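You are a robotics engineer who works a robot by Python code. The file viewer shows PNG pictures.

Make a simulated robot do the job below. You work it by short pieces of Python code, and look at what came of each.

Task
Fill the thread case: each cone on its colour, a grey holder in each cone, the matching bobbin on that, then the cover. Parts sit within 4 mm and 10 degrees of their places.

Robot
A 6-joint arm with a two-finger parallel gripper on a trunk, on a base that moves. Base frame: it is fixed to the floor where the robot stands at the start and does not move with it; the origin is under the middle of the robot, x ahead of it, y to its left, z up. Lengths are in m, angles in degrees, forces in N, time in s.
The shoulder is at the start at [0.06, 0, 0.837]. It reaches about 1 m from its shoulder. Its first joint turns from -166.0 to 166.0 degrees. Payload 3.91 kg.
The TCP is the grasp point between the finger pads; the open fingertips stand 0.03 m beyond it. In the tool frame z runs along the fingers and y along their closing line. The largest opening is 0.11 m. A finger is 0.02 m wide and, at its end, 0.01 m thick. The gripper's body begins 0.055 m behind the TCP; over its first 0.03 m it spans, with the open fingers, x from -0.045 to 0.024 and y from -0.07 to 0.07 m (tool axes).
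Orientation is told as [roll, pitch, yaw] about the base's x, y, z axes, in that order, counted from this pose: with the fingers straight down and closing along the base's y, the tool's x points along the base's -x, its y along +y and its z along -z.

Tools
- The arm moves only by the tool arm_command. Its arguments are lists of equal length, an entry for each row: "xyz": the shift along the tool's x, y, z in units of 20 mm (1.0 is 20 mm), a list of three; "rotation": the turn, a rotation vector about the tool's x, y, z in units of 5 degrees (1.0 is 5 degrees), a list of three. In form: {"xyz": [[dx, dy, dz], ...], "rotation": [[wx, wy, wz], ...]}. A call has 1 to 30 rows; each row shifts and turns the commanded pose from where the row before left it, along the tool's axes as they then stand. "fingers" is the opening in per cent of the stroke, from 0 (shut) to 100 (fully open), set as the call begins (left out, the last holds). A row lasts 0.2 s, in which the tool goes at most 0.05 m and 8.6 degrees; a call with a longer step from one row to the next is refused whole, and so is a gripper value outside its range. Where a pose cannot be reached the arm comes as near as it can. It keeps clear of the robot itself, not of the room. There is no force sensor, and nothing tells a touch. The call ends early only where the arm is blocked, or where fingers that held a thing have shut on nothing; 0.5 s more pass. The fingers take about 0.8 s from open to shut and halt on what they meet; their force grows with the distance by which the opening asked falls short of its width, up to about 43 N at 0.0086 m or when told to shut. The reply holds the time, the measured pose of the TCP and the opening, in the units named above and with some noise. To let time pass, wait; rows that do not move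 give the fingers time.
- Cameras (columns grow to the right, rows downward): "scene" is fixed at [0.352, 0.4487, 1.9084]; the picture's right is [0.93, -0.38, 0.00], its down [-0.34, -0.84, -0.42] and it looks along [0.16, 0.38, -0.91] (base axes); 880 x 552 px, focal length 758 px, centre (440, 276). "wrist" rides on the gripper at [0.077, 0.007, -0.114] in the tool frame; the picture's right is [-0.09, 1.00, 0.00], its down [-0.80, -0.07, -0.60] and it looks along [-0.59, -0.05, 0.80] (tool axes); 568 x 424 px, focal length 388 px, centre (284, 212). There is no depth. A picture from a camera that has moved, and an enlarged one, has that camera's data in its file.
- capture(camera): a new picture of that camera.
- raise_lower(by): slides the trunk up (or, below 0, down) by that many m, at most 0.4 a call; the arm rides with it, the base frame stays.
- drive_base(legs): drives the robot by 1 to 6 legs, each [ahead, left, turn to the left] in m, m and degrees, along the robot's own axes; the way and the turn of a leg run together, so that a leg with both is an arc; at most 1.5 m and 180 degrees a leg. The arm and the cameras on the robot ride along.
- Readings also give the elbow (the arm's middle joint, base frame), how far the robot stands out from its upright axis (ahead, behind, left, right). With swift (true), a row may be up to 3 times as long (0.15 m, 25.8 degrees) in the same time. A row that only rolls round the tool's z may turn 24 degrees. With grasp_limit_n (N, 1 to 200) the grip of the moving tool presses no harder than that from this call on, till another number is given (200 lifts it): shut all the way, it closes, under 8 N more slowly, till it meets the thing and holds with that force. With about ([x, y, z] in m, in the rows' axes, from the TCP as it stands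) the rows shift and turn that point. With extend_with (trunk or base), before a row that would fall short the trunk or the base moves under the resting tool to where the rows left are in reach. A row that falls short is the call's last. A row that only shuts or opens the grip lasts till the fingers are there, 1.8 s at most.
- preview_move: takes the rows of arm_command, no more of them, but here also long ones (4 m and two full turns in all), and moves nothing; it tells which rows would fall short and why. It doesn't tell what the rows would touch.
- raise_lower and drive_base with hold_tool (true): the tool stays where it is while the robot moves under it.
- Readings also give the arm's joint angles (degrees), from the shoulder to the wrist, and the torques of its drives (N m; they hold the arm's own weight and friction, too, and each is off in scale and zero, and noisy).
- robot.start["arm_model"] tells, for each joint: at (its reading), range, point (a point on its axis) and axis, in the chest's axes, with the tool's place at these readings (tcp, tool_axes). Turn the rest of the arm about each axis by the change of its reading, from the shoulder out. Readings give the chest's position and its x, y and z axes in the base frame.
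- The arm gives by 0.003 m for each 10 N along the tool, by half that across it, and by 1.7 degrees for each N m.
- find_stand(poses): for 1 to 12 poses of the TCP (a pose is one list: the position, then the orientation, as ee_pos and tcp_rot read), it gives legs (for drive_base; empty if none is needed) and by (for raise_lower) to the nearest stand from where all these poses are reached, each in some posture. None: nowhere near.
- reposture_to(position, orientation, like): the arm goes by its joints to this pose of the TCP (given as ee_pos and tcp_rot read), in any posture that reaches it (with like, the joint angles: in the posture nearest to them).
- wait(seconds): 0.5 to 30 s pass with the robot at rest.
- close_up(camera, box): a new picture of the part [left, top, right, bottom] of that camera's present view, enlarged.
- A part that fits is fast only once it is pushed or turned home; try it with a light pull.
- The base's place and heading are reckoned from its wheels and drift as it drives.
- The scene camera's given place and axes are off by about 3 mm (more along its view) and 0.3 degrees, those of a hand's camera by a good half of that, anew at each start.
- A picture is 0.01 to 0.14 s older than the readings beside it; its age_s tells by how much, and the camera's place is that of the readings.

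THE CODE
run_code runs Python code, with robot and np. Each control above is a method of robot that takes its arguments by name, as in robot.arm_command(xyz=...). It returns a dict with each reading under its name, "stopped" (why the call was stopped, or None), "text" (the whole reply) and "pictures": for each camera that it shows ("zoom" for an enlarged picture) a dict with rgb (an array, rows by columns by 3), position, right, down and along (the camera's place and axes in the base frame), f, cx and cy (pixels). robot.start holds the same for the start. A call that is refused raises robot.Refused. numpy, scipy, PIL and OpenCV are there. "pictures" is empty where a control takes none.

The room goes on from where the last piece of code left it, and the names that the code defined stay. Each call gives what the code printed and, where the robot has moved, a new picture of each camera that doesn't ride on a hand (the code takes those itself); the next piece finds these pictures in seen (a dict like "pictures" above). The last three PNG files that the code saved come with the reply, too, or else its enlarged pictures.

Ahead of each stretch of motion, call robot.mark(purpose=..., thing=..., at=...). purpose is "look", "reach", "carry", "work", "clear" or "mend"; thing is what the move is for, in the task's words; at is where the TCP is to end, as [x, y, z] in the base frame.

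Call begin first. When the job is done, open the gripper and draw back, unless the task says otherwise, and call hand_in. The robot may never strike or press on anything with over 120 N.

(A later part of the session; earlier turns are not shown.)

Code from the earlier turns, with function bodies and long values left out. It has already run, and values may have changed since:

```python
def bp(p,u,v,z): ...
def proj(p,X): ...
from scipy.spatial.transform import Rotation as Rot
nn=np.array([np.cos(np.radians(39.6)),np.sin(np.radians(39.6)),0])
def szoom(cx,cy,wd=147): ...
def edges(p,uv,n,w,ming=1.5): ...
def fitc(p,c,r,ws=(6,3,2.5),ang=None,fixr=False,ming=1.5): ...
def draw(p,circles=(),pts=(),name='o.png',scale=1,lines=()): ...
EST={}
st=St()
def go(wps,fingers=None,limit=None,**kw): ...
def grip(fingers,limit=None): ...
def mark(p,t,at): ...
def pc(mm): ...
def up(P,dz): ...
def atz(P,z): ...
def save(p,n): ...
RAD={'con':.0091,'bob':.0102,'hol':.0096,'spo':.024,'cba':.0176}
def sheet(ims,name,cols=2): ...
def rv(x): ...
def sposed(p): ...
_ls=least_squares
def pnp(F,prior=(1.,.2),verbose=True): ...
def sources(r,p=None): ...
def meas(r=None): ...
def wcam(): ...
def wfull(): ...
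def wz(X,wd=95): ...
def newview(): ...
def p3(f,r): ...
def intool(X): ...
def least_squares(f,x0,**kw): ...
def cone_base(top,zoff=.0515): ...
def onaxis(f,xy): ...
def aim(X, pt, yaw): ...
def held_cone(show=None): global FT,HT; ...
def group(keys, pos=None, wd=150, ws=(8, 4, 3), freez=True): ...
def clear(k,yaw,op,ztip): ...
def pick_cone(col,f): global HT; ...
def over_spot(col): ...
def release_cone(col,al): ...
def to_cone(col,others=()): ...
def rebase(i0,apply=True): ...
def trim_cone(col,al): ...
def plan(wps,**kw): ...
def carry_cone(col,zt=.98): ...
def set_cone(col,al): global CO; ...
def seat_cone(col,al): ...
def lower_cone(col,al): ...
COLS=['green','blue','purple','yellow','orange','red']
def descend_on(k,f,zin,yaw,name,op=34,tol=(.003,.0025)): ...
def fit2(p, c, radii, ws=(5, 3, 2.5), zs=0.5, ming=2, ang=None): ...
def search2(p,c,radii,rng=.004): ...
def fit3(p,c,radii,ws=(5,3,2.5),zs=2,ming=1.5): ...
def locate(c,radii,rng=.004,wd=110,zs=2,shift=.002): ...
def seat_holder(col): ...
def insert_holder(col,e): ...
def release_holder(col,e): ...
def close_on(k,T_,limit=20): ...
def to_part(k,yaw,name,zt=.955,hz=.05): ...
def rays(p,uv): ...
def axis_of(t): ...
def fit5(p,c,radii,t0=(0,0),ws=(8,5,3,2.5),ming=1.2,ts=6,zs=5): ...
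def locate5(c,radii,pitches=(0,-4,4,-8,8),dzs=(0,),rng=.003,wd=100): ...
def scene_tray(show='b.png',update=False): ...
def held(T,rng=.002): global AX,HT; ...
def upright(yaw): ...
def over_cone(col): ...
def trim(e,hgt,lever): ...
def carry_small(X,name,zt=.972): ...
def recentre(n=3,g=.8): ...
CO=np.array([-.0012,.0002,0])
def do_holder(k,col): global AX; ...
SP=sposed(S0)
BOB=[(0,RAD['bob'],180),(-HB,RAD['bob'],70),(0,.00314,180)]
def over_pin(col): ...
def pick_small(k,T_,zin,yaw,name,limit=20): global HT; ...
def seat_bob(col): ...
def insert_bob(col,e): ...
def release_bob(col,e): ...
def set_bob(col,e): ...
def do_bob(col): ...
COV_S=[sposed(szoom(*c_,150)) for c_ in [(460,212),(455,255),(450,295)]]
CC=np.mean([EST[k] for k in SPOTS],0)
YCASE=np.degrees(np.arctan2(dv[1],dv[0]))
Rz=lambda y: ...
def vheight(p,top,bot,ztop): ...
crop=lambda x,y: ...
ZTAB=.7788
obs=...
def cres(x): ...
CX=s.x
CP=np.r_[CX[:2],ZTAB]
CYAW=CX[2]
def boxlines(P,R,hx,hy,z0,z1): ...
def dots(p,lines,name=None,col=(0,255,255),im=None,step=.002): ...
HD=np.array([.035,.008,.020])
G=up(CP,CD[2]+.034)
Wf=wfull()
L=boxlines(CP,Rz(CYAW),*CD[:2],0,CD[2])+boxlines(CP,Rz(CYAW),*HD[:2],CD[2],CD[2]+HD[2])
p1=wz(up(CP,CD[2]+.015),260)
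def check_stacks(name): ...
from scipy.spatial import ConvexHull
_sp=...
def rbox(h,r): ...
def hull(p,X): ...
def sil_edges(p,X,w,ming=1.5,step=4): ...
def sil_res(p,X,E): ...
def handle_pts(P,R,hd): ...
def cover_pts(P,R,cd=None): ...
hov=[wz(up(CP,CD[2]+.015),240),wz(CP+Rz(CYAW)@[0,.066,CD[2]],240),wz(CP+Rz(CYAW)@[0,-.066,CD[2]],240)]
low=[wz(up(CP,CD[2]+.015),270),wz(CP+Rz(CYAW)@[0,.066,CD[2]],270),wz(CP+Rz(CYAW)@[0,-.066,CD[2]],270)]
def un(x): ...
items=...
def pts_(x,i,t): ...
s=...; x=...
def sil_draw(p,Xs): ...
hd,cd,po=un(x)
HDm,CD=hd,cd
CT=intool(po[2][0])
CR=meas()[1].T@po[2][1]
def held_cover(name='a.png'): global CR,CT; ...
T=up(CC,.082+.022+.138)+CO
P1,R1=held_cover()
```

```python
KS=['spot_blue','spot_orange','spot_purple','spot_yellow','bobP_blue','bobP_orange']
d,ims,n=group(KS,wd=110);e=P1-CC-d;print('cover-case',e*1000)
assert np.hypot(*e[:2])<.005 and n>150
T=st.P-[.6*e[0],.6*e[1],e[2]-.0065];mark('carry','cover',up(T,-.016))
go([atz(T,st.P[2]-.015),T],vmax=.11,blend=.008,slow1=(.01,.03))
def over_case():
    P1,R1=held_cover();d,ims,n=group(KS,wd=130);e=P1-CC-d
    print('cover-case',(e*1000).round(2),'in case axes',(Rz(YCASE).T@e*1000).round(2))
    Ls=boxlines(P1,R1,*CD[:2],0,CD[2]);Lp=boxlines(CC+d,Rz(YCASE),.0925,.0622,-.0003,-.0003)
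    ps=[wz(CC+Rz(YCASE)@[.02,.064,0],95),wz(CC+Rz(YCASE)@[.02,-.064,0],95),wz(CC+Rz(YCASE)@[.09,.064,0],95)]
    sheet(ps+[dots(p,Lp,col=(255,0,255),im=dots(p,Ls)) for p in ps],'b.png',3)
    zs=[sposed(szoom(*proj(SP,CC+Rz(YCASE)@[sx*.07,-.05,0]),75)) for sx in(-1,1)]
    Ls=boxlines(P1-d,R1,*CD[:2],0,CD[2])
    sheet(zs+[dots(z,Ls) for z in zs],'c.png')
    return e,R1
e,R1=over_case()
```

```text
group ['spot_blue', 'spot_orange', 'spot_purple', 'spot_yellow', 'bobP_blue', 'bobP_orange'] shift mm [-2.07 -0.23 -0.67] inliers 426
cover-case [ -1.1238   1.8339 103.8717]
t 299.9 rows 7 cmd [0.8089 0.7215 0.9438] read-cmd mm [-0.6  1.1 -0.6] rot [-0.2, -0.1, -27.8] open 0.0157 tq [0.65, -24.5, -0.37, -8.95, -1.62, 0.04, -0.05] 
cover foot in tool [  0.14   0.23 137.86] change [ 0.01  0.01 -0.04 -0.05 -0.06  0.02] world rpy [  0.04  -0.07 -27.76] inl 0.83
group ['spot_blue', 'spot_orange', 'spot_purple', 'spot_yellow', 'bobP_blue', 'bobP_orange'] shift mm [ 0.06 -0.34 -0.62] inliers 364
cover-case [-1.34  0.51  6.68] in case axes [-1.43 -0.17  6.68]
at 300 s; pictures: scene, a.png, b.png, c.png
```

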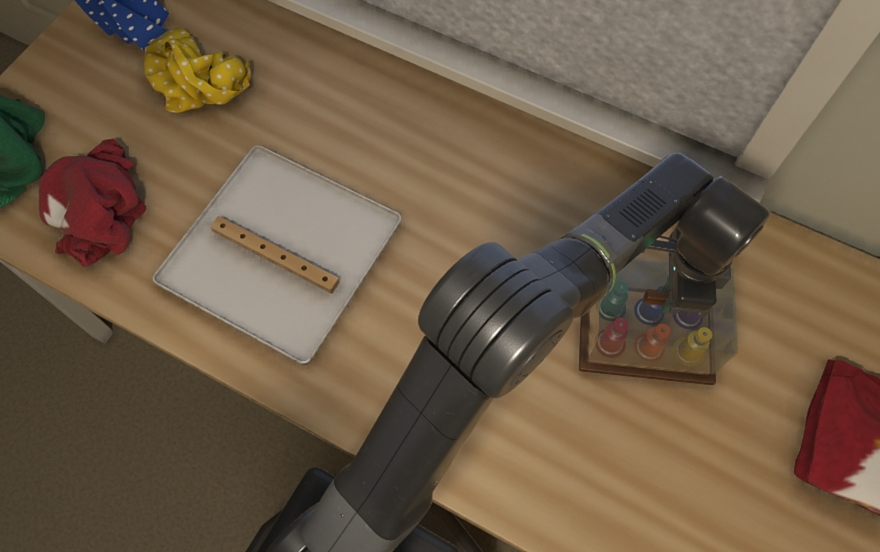

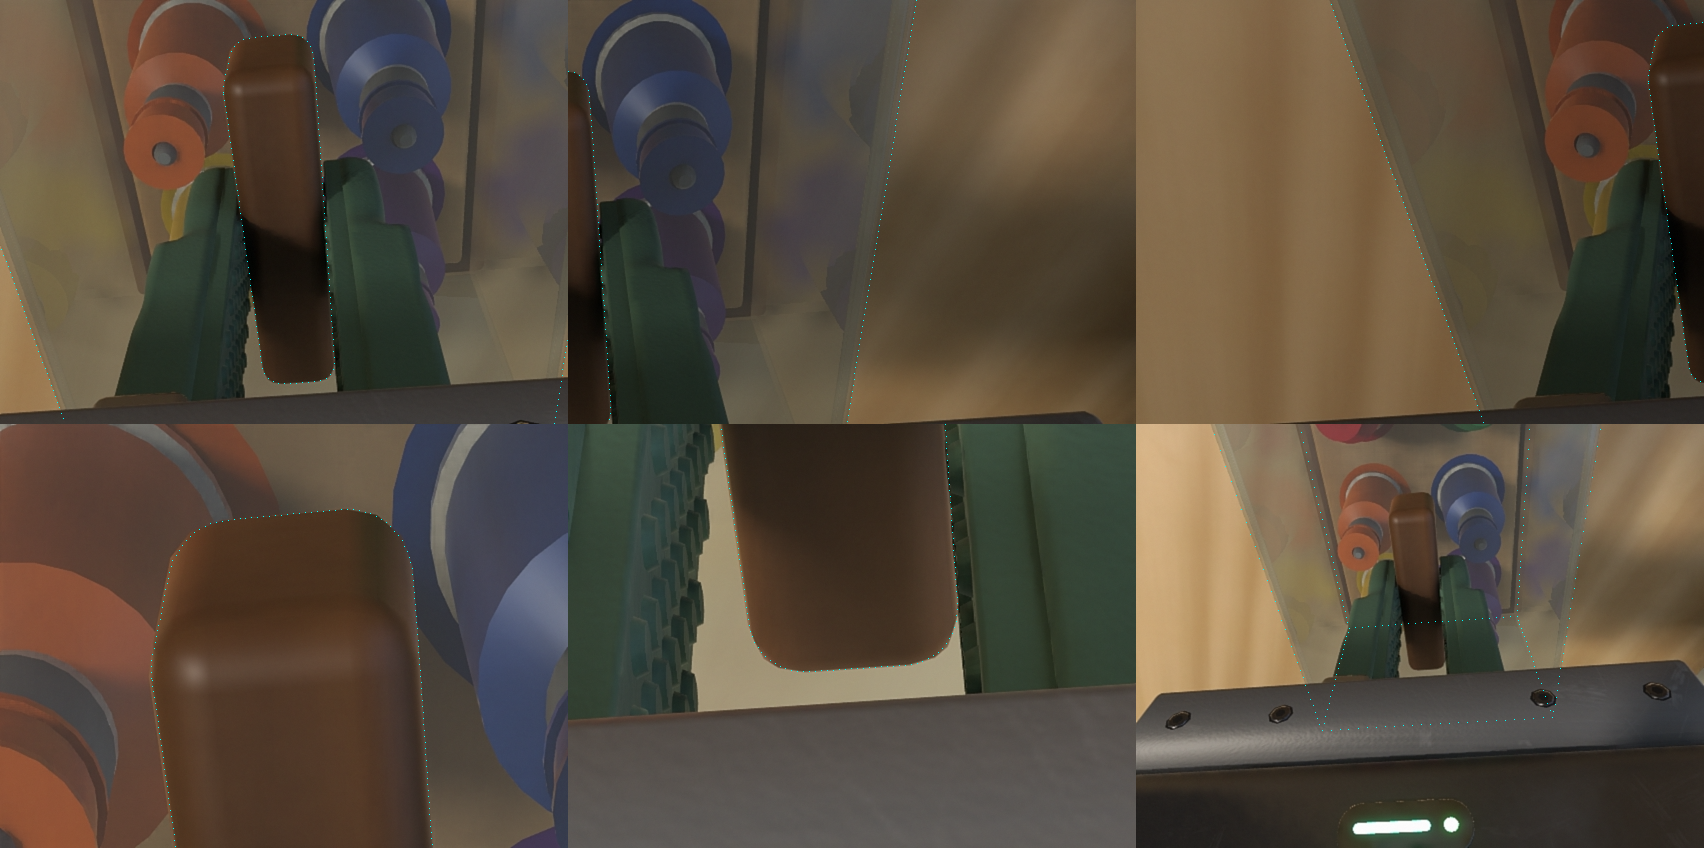

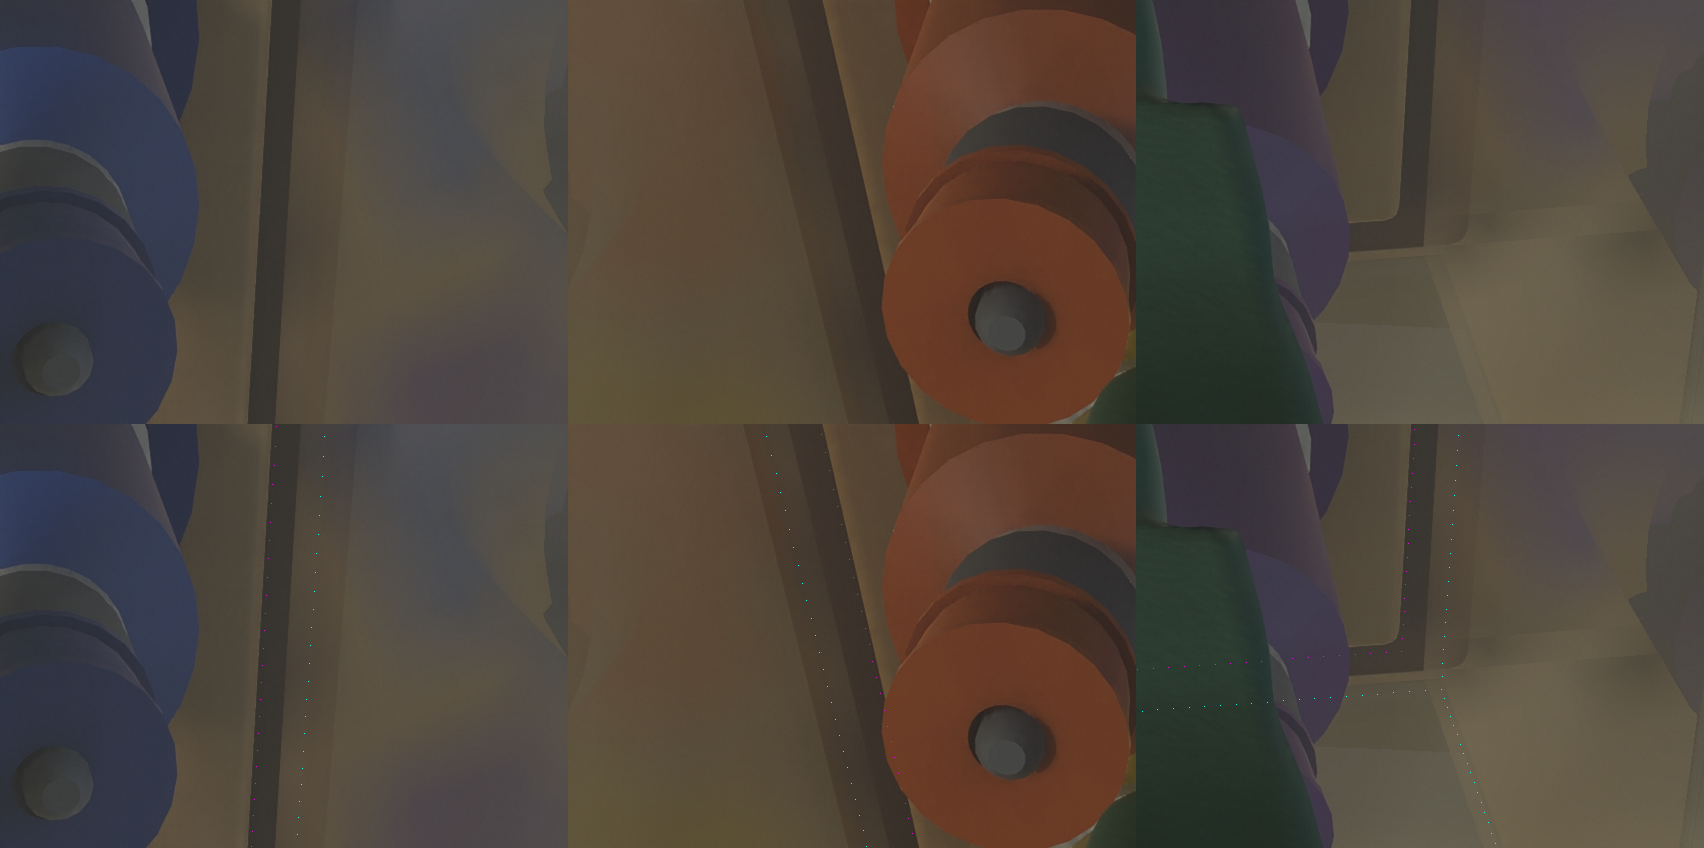

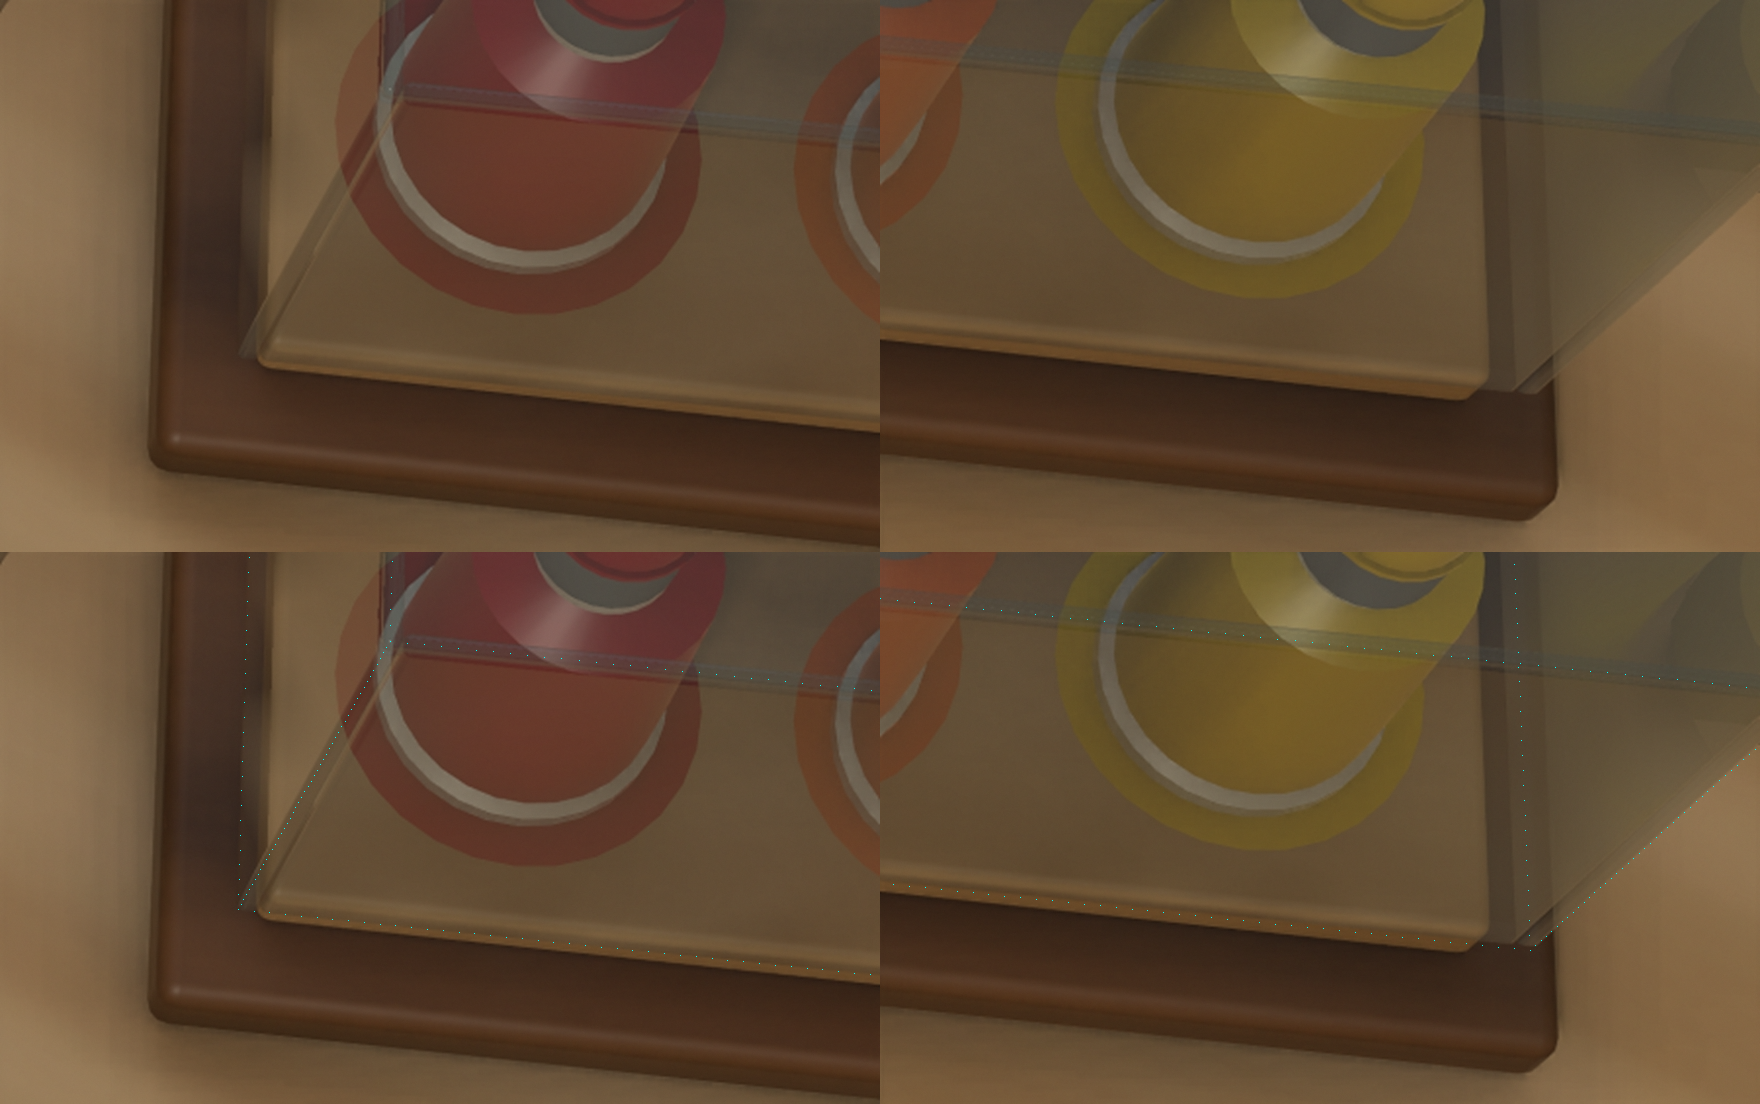

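```python
go([st.P-[.8*e[0],.8*e[1],e[2]-.003]],vmax=.02)
e,R1=over_case()
q=Rz(YCASE).T@e
if np.abs(q[:2]).max()<.0009:
    T=st.P-[.6*e[0],.6*e[1],e[2]+.0105];mark('carry','cover',T)
    go([atz(T,st.P[2]-.001),T],vmax=.02,blend=.0005)
    e,R1=over_case()
```

```text
t 300.6 rows 1 cmd [0.8101 0.7211 0.9402] read-cmd mm [-2.9  2.  -0.7] rot [-0.2, -0.1, -27.8] open 0.0157 tq [0.65, -24.68, -0.09, -8.58, -1.69, -0.04, -0.04] 
cover foot in tool [  0.1    0.22 137.86] change [ 0.    0.   -0.01 -0.02 -0.01  0.  ] world rpy [  0.07  -0.12 -27.76] inl 0.81
group ['spot_blue', 'spot_orange', 'spot_purple', 'spot_yellow', 'bobP_blue', 'bobP_orange'] shift mm [-1.9   0.36 -0.6 ] inliers 384
cover-case [-0.34  0.33  2.95] in case axes [-0.46  0.13  2.95]
t 301.8 rows 4 cmd [0.8103 0.721  0.9268] read-cmd mm [-0.1  0.6  0.1] rot [-0.1, 0.0, -27.9] open 0.0157 tq [1.49, -23.47, -0.3, -7.53, -1.42, 0.17, -0.1] 
cover foot in tool [  0.01   0.12 137.9 ] change [ 0.   -0.01 -0.03 -0.05 -0.02 -0.  ] world rpy [  0.03  -0.01 -27.83] inl 0.79
group ['spot_blue', 'spot_orange', 'spot_purple', 'spot_yellow', 'bobP_blue', 'bobP_orange'] shift mm [-0.12 -1.01 -0.42] inliers 340
cover-case [ 0.6   0.25 -9.86] in case axes [ 0.41  0.5  -9.86]
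at 302 s; pictures: scene, a.png, b.png, c.png
```

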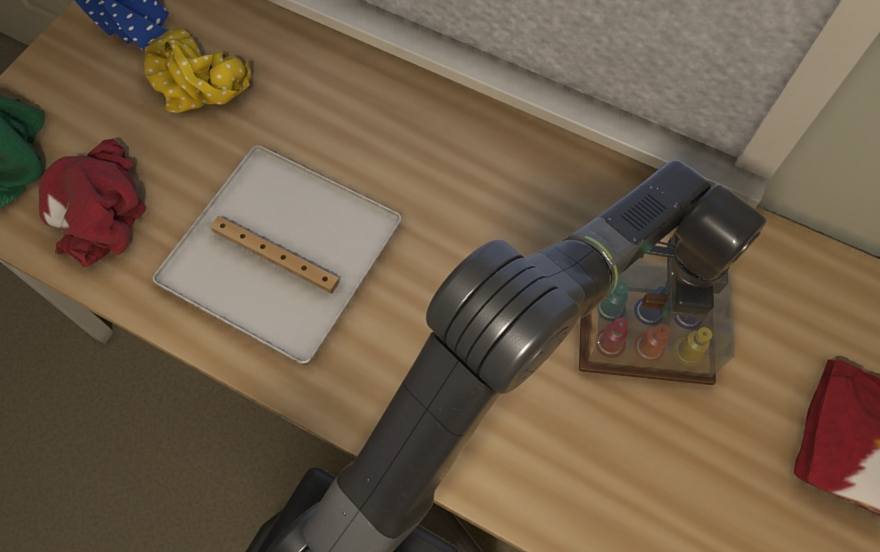

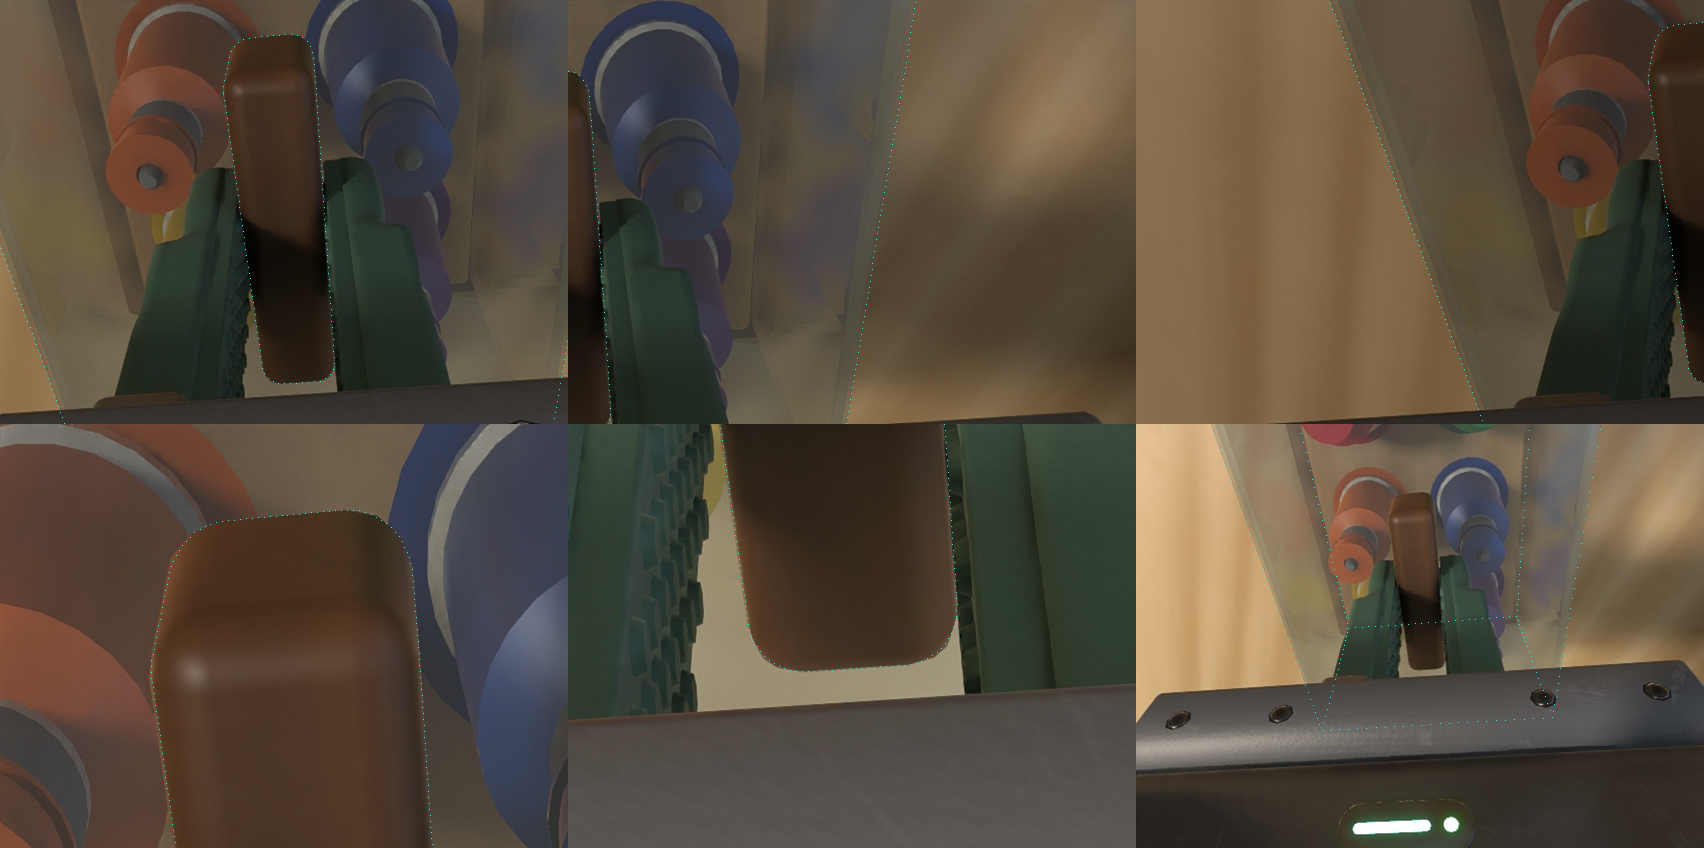

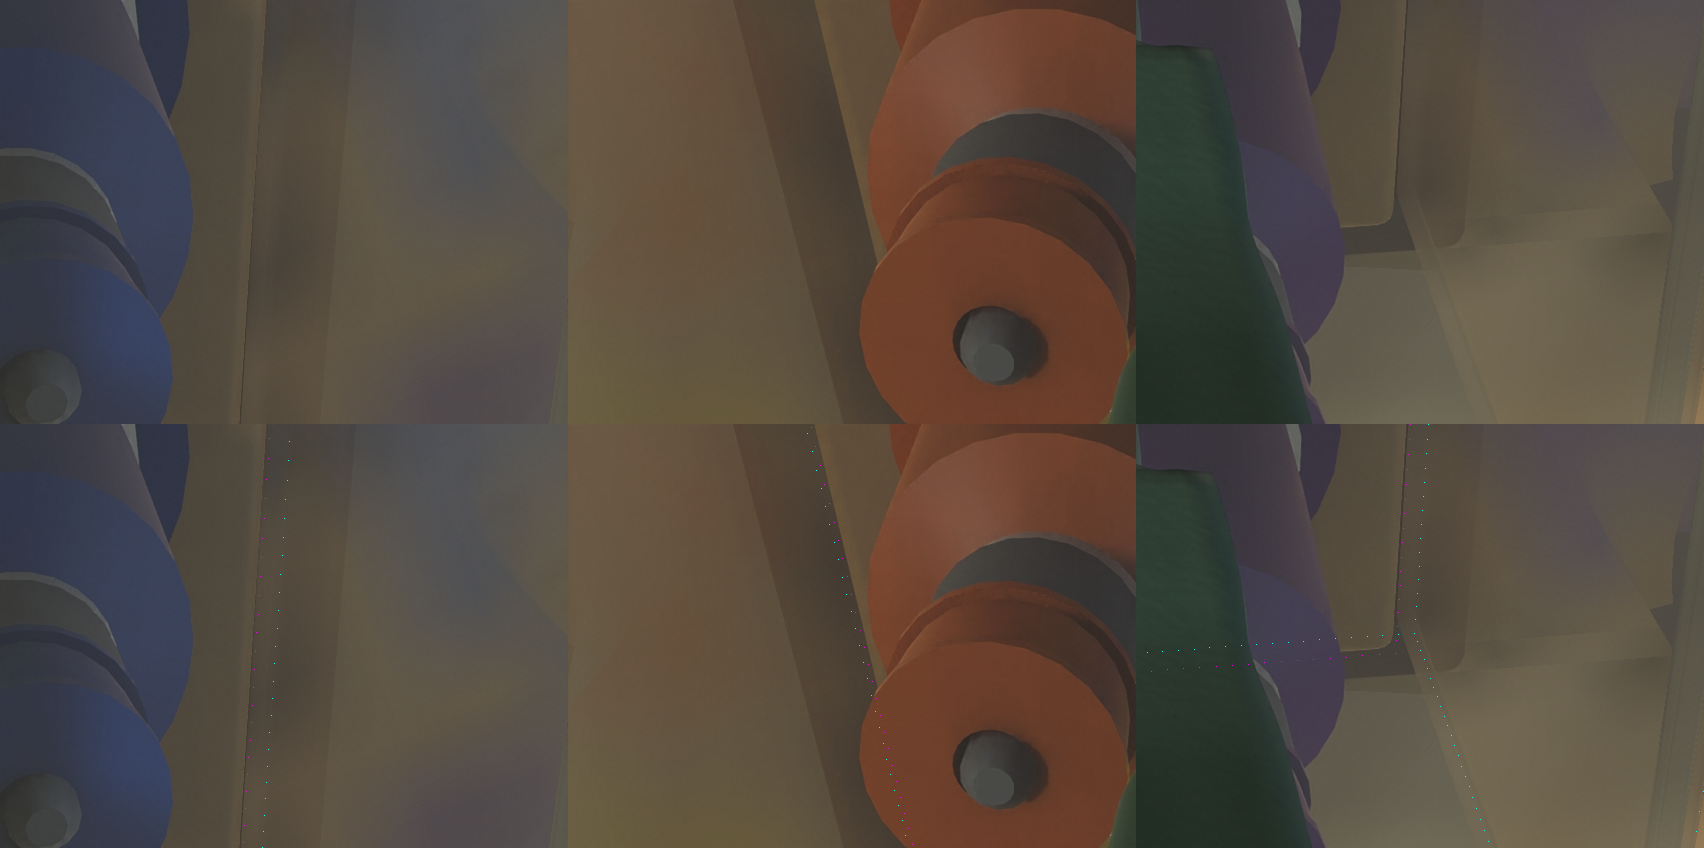

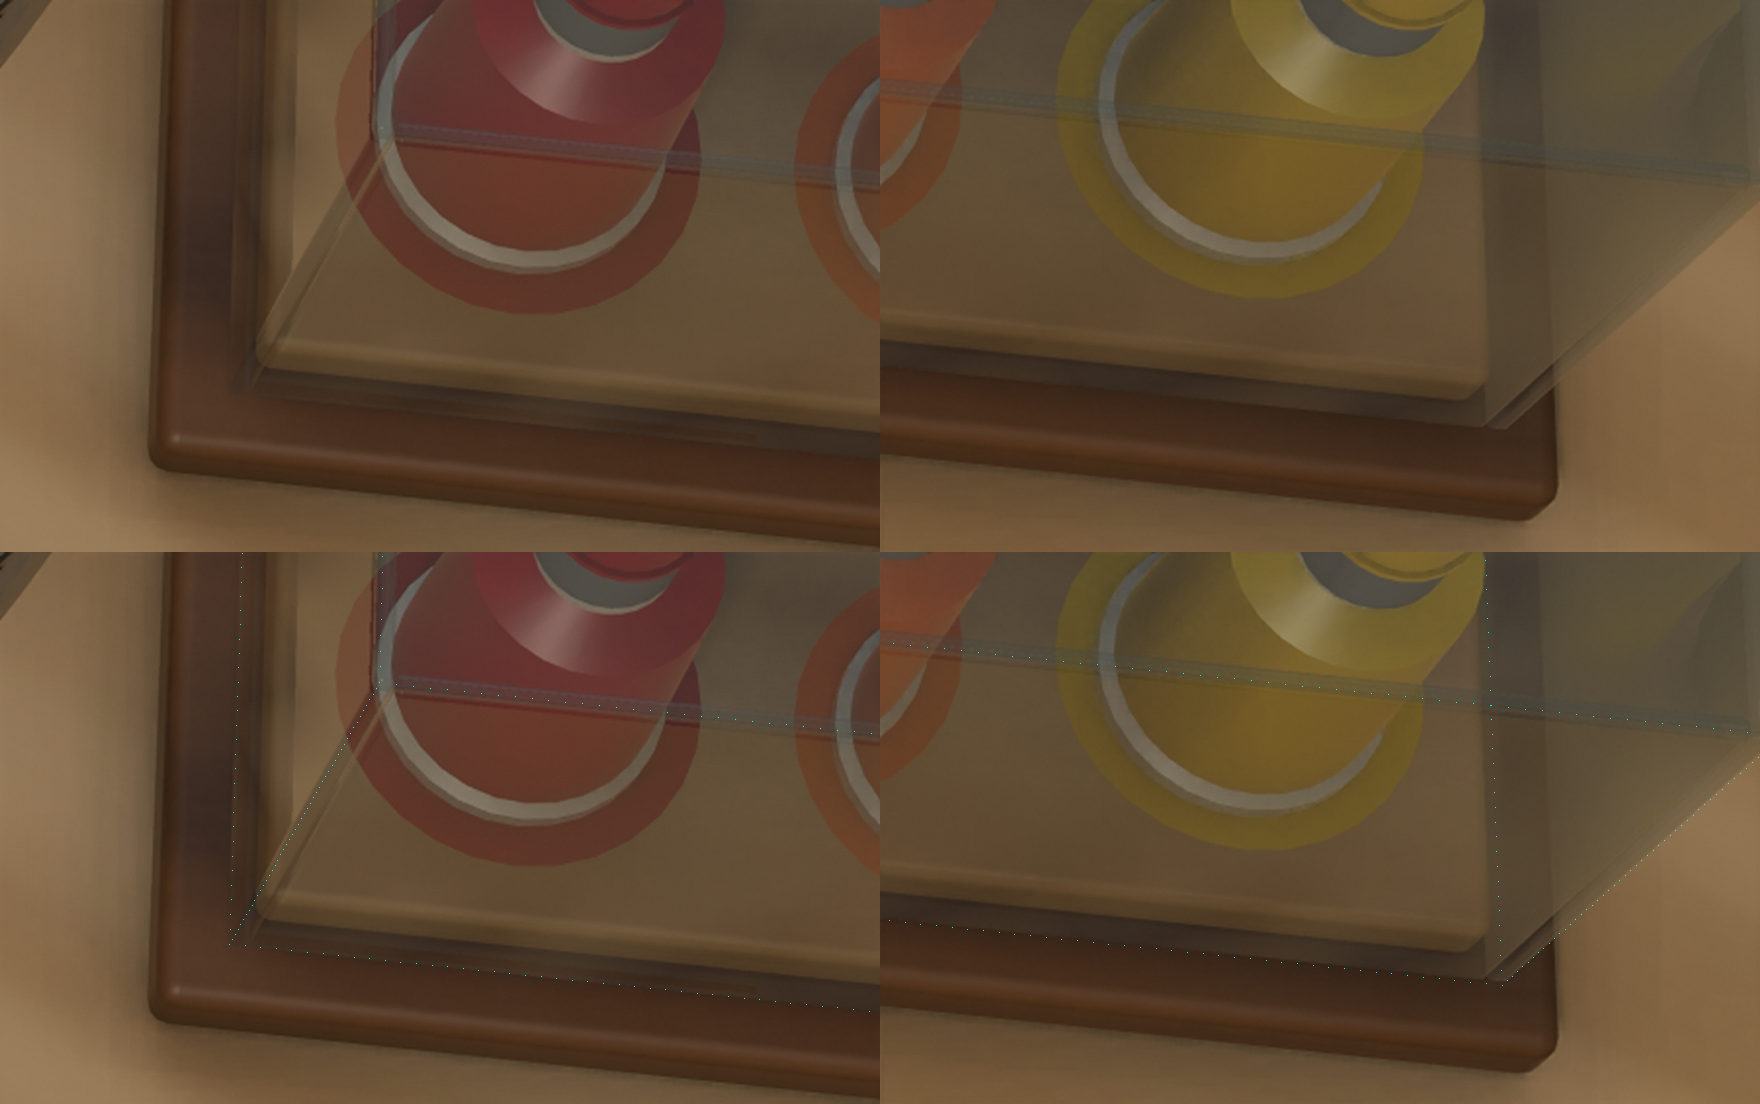

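```python
mark('work','cover',up(st.P,-.003))
go([up(st.P,-.003)],vmax=.02)
P1,R1=held_cover('z.png');d,ims,n=group(KS,wd=130);e=P1-CC-d;print('cover-case',(e*1000).round(2))
import os;os.remove('z.png');save(wfull(),'a.png')
```

```text
t 302.2 rows 1 cmd [0.8103 0.721  0.9238] read-cmd mm [0.1 0.7 2.9] rot [-0.1, 0.1, -27.8] open 0.0157 tq [0.99, -20.51, -0.51, -7.17, -0.57, 0.25, -0.07] 
cover foot in tool [  0.04   0.14 137.88] change [-0.    0.01  0.02  0.01  0.01 -0.01] world rpy [ -0.     0.15 -27.75] inl 0.78
group ['spot_blue', 'spot_orange', 'spot_purple', 'spot_yellow', 'bobP_blue', 'bobP_orange'] shift mm [-0.31 -0.7  -0.29] inliers 354
cover-case [  0.62   0.14 -10.17]
at 302 s; pictures: scene, a.png
```

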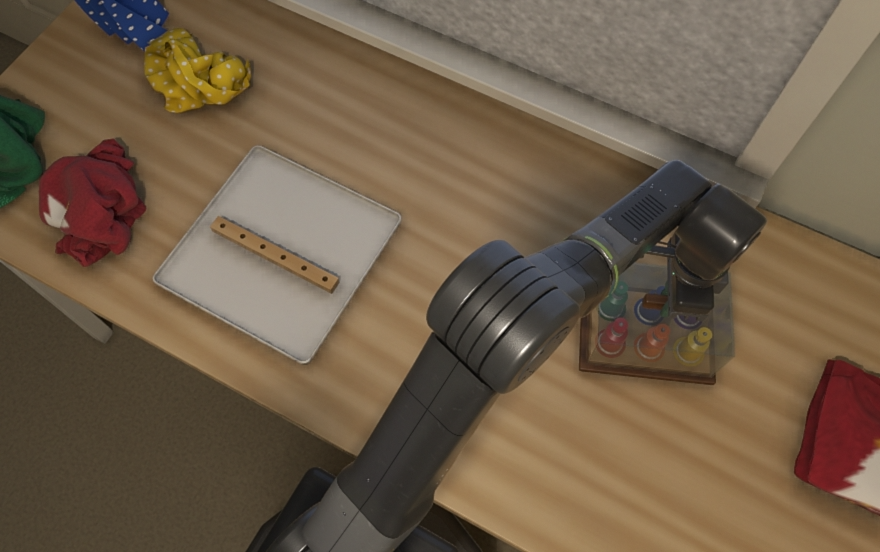

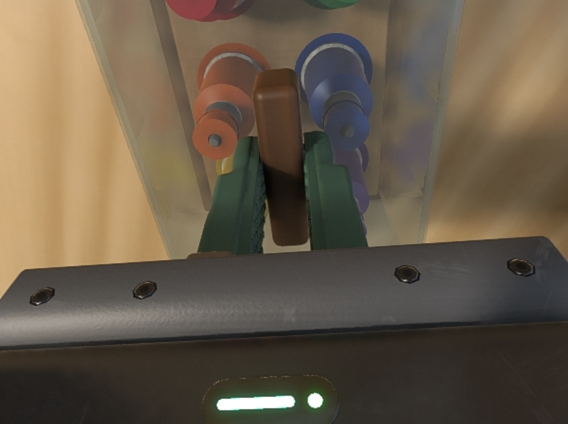

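```python
E_=np.array([.60,.83,1.04]);mark('clear','cover',E_)
grip(pc(40))
go([up(st.P,.04),atz(st.P,1.04),E_],fingers=100,yaw=5,blend=[0,(.035,.09)],turn=(.25,1))
Zc=check_stacks('b.png')
Zf=sposed(szoom(660,318,200));save(Zf,'a.png')
Pc=up(CC,-.0102)
def po_(x): return Pc+[x[0]/1000,x[1]/1000,0],Rz(YCASE+x[2])
x=np.zeros(3)
for w in (5,3,2):
    Es=[sil_edges(Zf,handle_pts(*po_(x),HDm),w),sil_edges(Zf,cover_pts(*po_(x)),min(w,3))]
    s=_ls(lambda x:np.r_[sil_res(Zf,handle_pts(*po_(x),HDm),Es[0]),sil_res(Zf,cover_pts(*po_(x)),Es[1])],x,loss='cauchy',f_scale=.7);x=s.x
print('cover off centre mm, yaw',x.round(2),np.mean(np.abs(s.fun)<1))
```

```text
t 303.2 rows 1 cmd [0.8103 0.721  0.9238] read-cmd mm [-0.1  0.8  1.3] rot [-0.1, 0.1, -27.8] open 0.0393 tq [0.43, -20.18, -0.57, -6.99, -0.73, -0.41, -0.03] 
t 306.4 rows 10 cmd [0.6    0.8301 1.0399] read-cmd mm [ 2.6 -1.8 -2.8] rot [-0.2, 0.1, 4.8] open 0.1102 tq [0.76, -14.91, -0.08, -8.17, -1.4, 0.0, -0.04] 
green bobbin-spot [-1.04  0.11 79.13] [97, 14, 9] spot moved [-0.02  0.01]
blue bobbin-spot [-0.36 -1.54 79.18] [67, 0, 64] spot moved [0.01 0.03]
purple bobbin-spot [ 0.14 -0.7  79.13] [79, 18, 52] spot moved [ 0.04 -0.01]
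yellow bobbin-spot [-0.4  -0.36 79.05] [87, 15, 95] spot moved [-0.02 -0.01]
orange bobbin-spot [-0.99 -1.25 79.25] [86, 24, 79] spot moved [-0.02  0.02]
red bobbin-spot [ 0.1   1.13 79.12] [67, 13, 92] spot moved [-0.03  0.01]
cover off centre mm, yaw [1.1  0.18 0.2 ] 0.9089376053962901
at 306 s; pictures: scene, b.png, a.png
```

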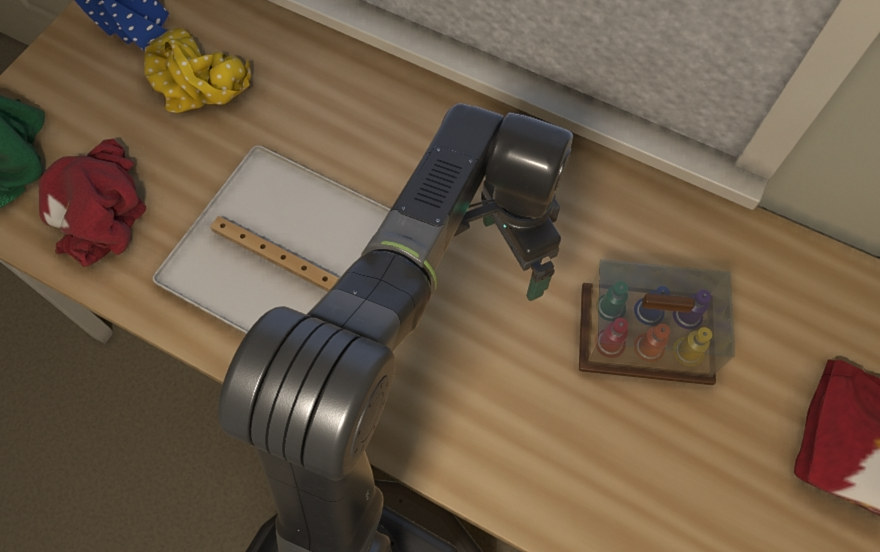

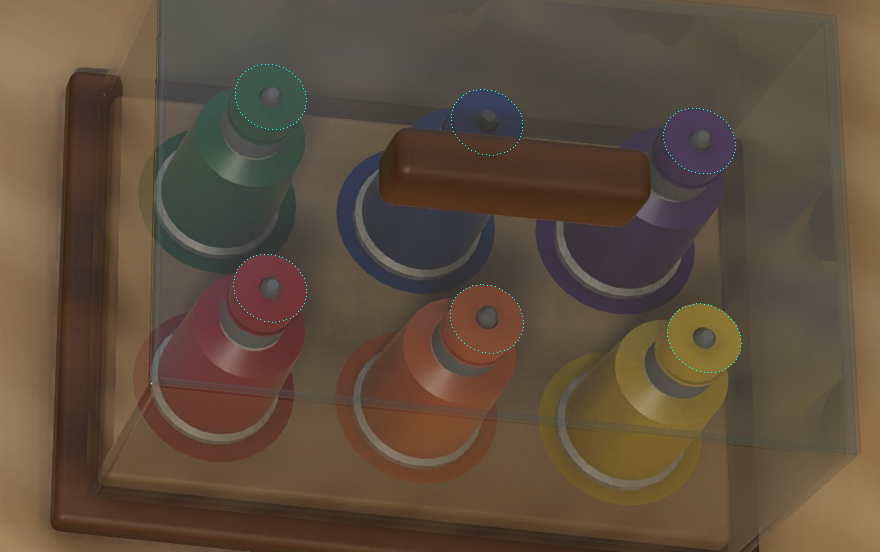

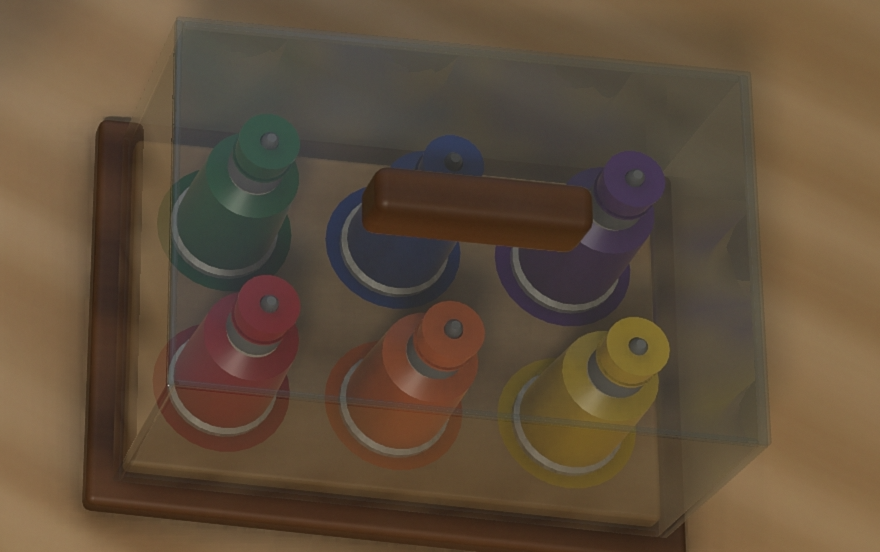

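Request:
hand_in()

```text
Handed in.
```

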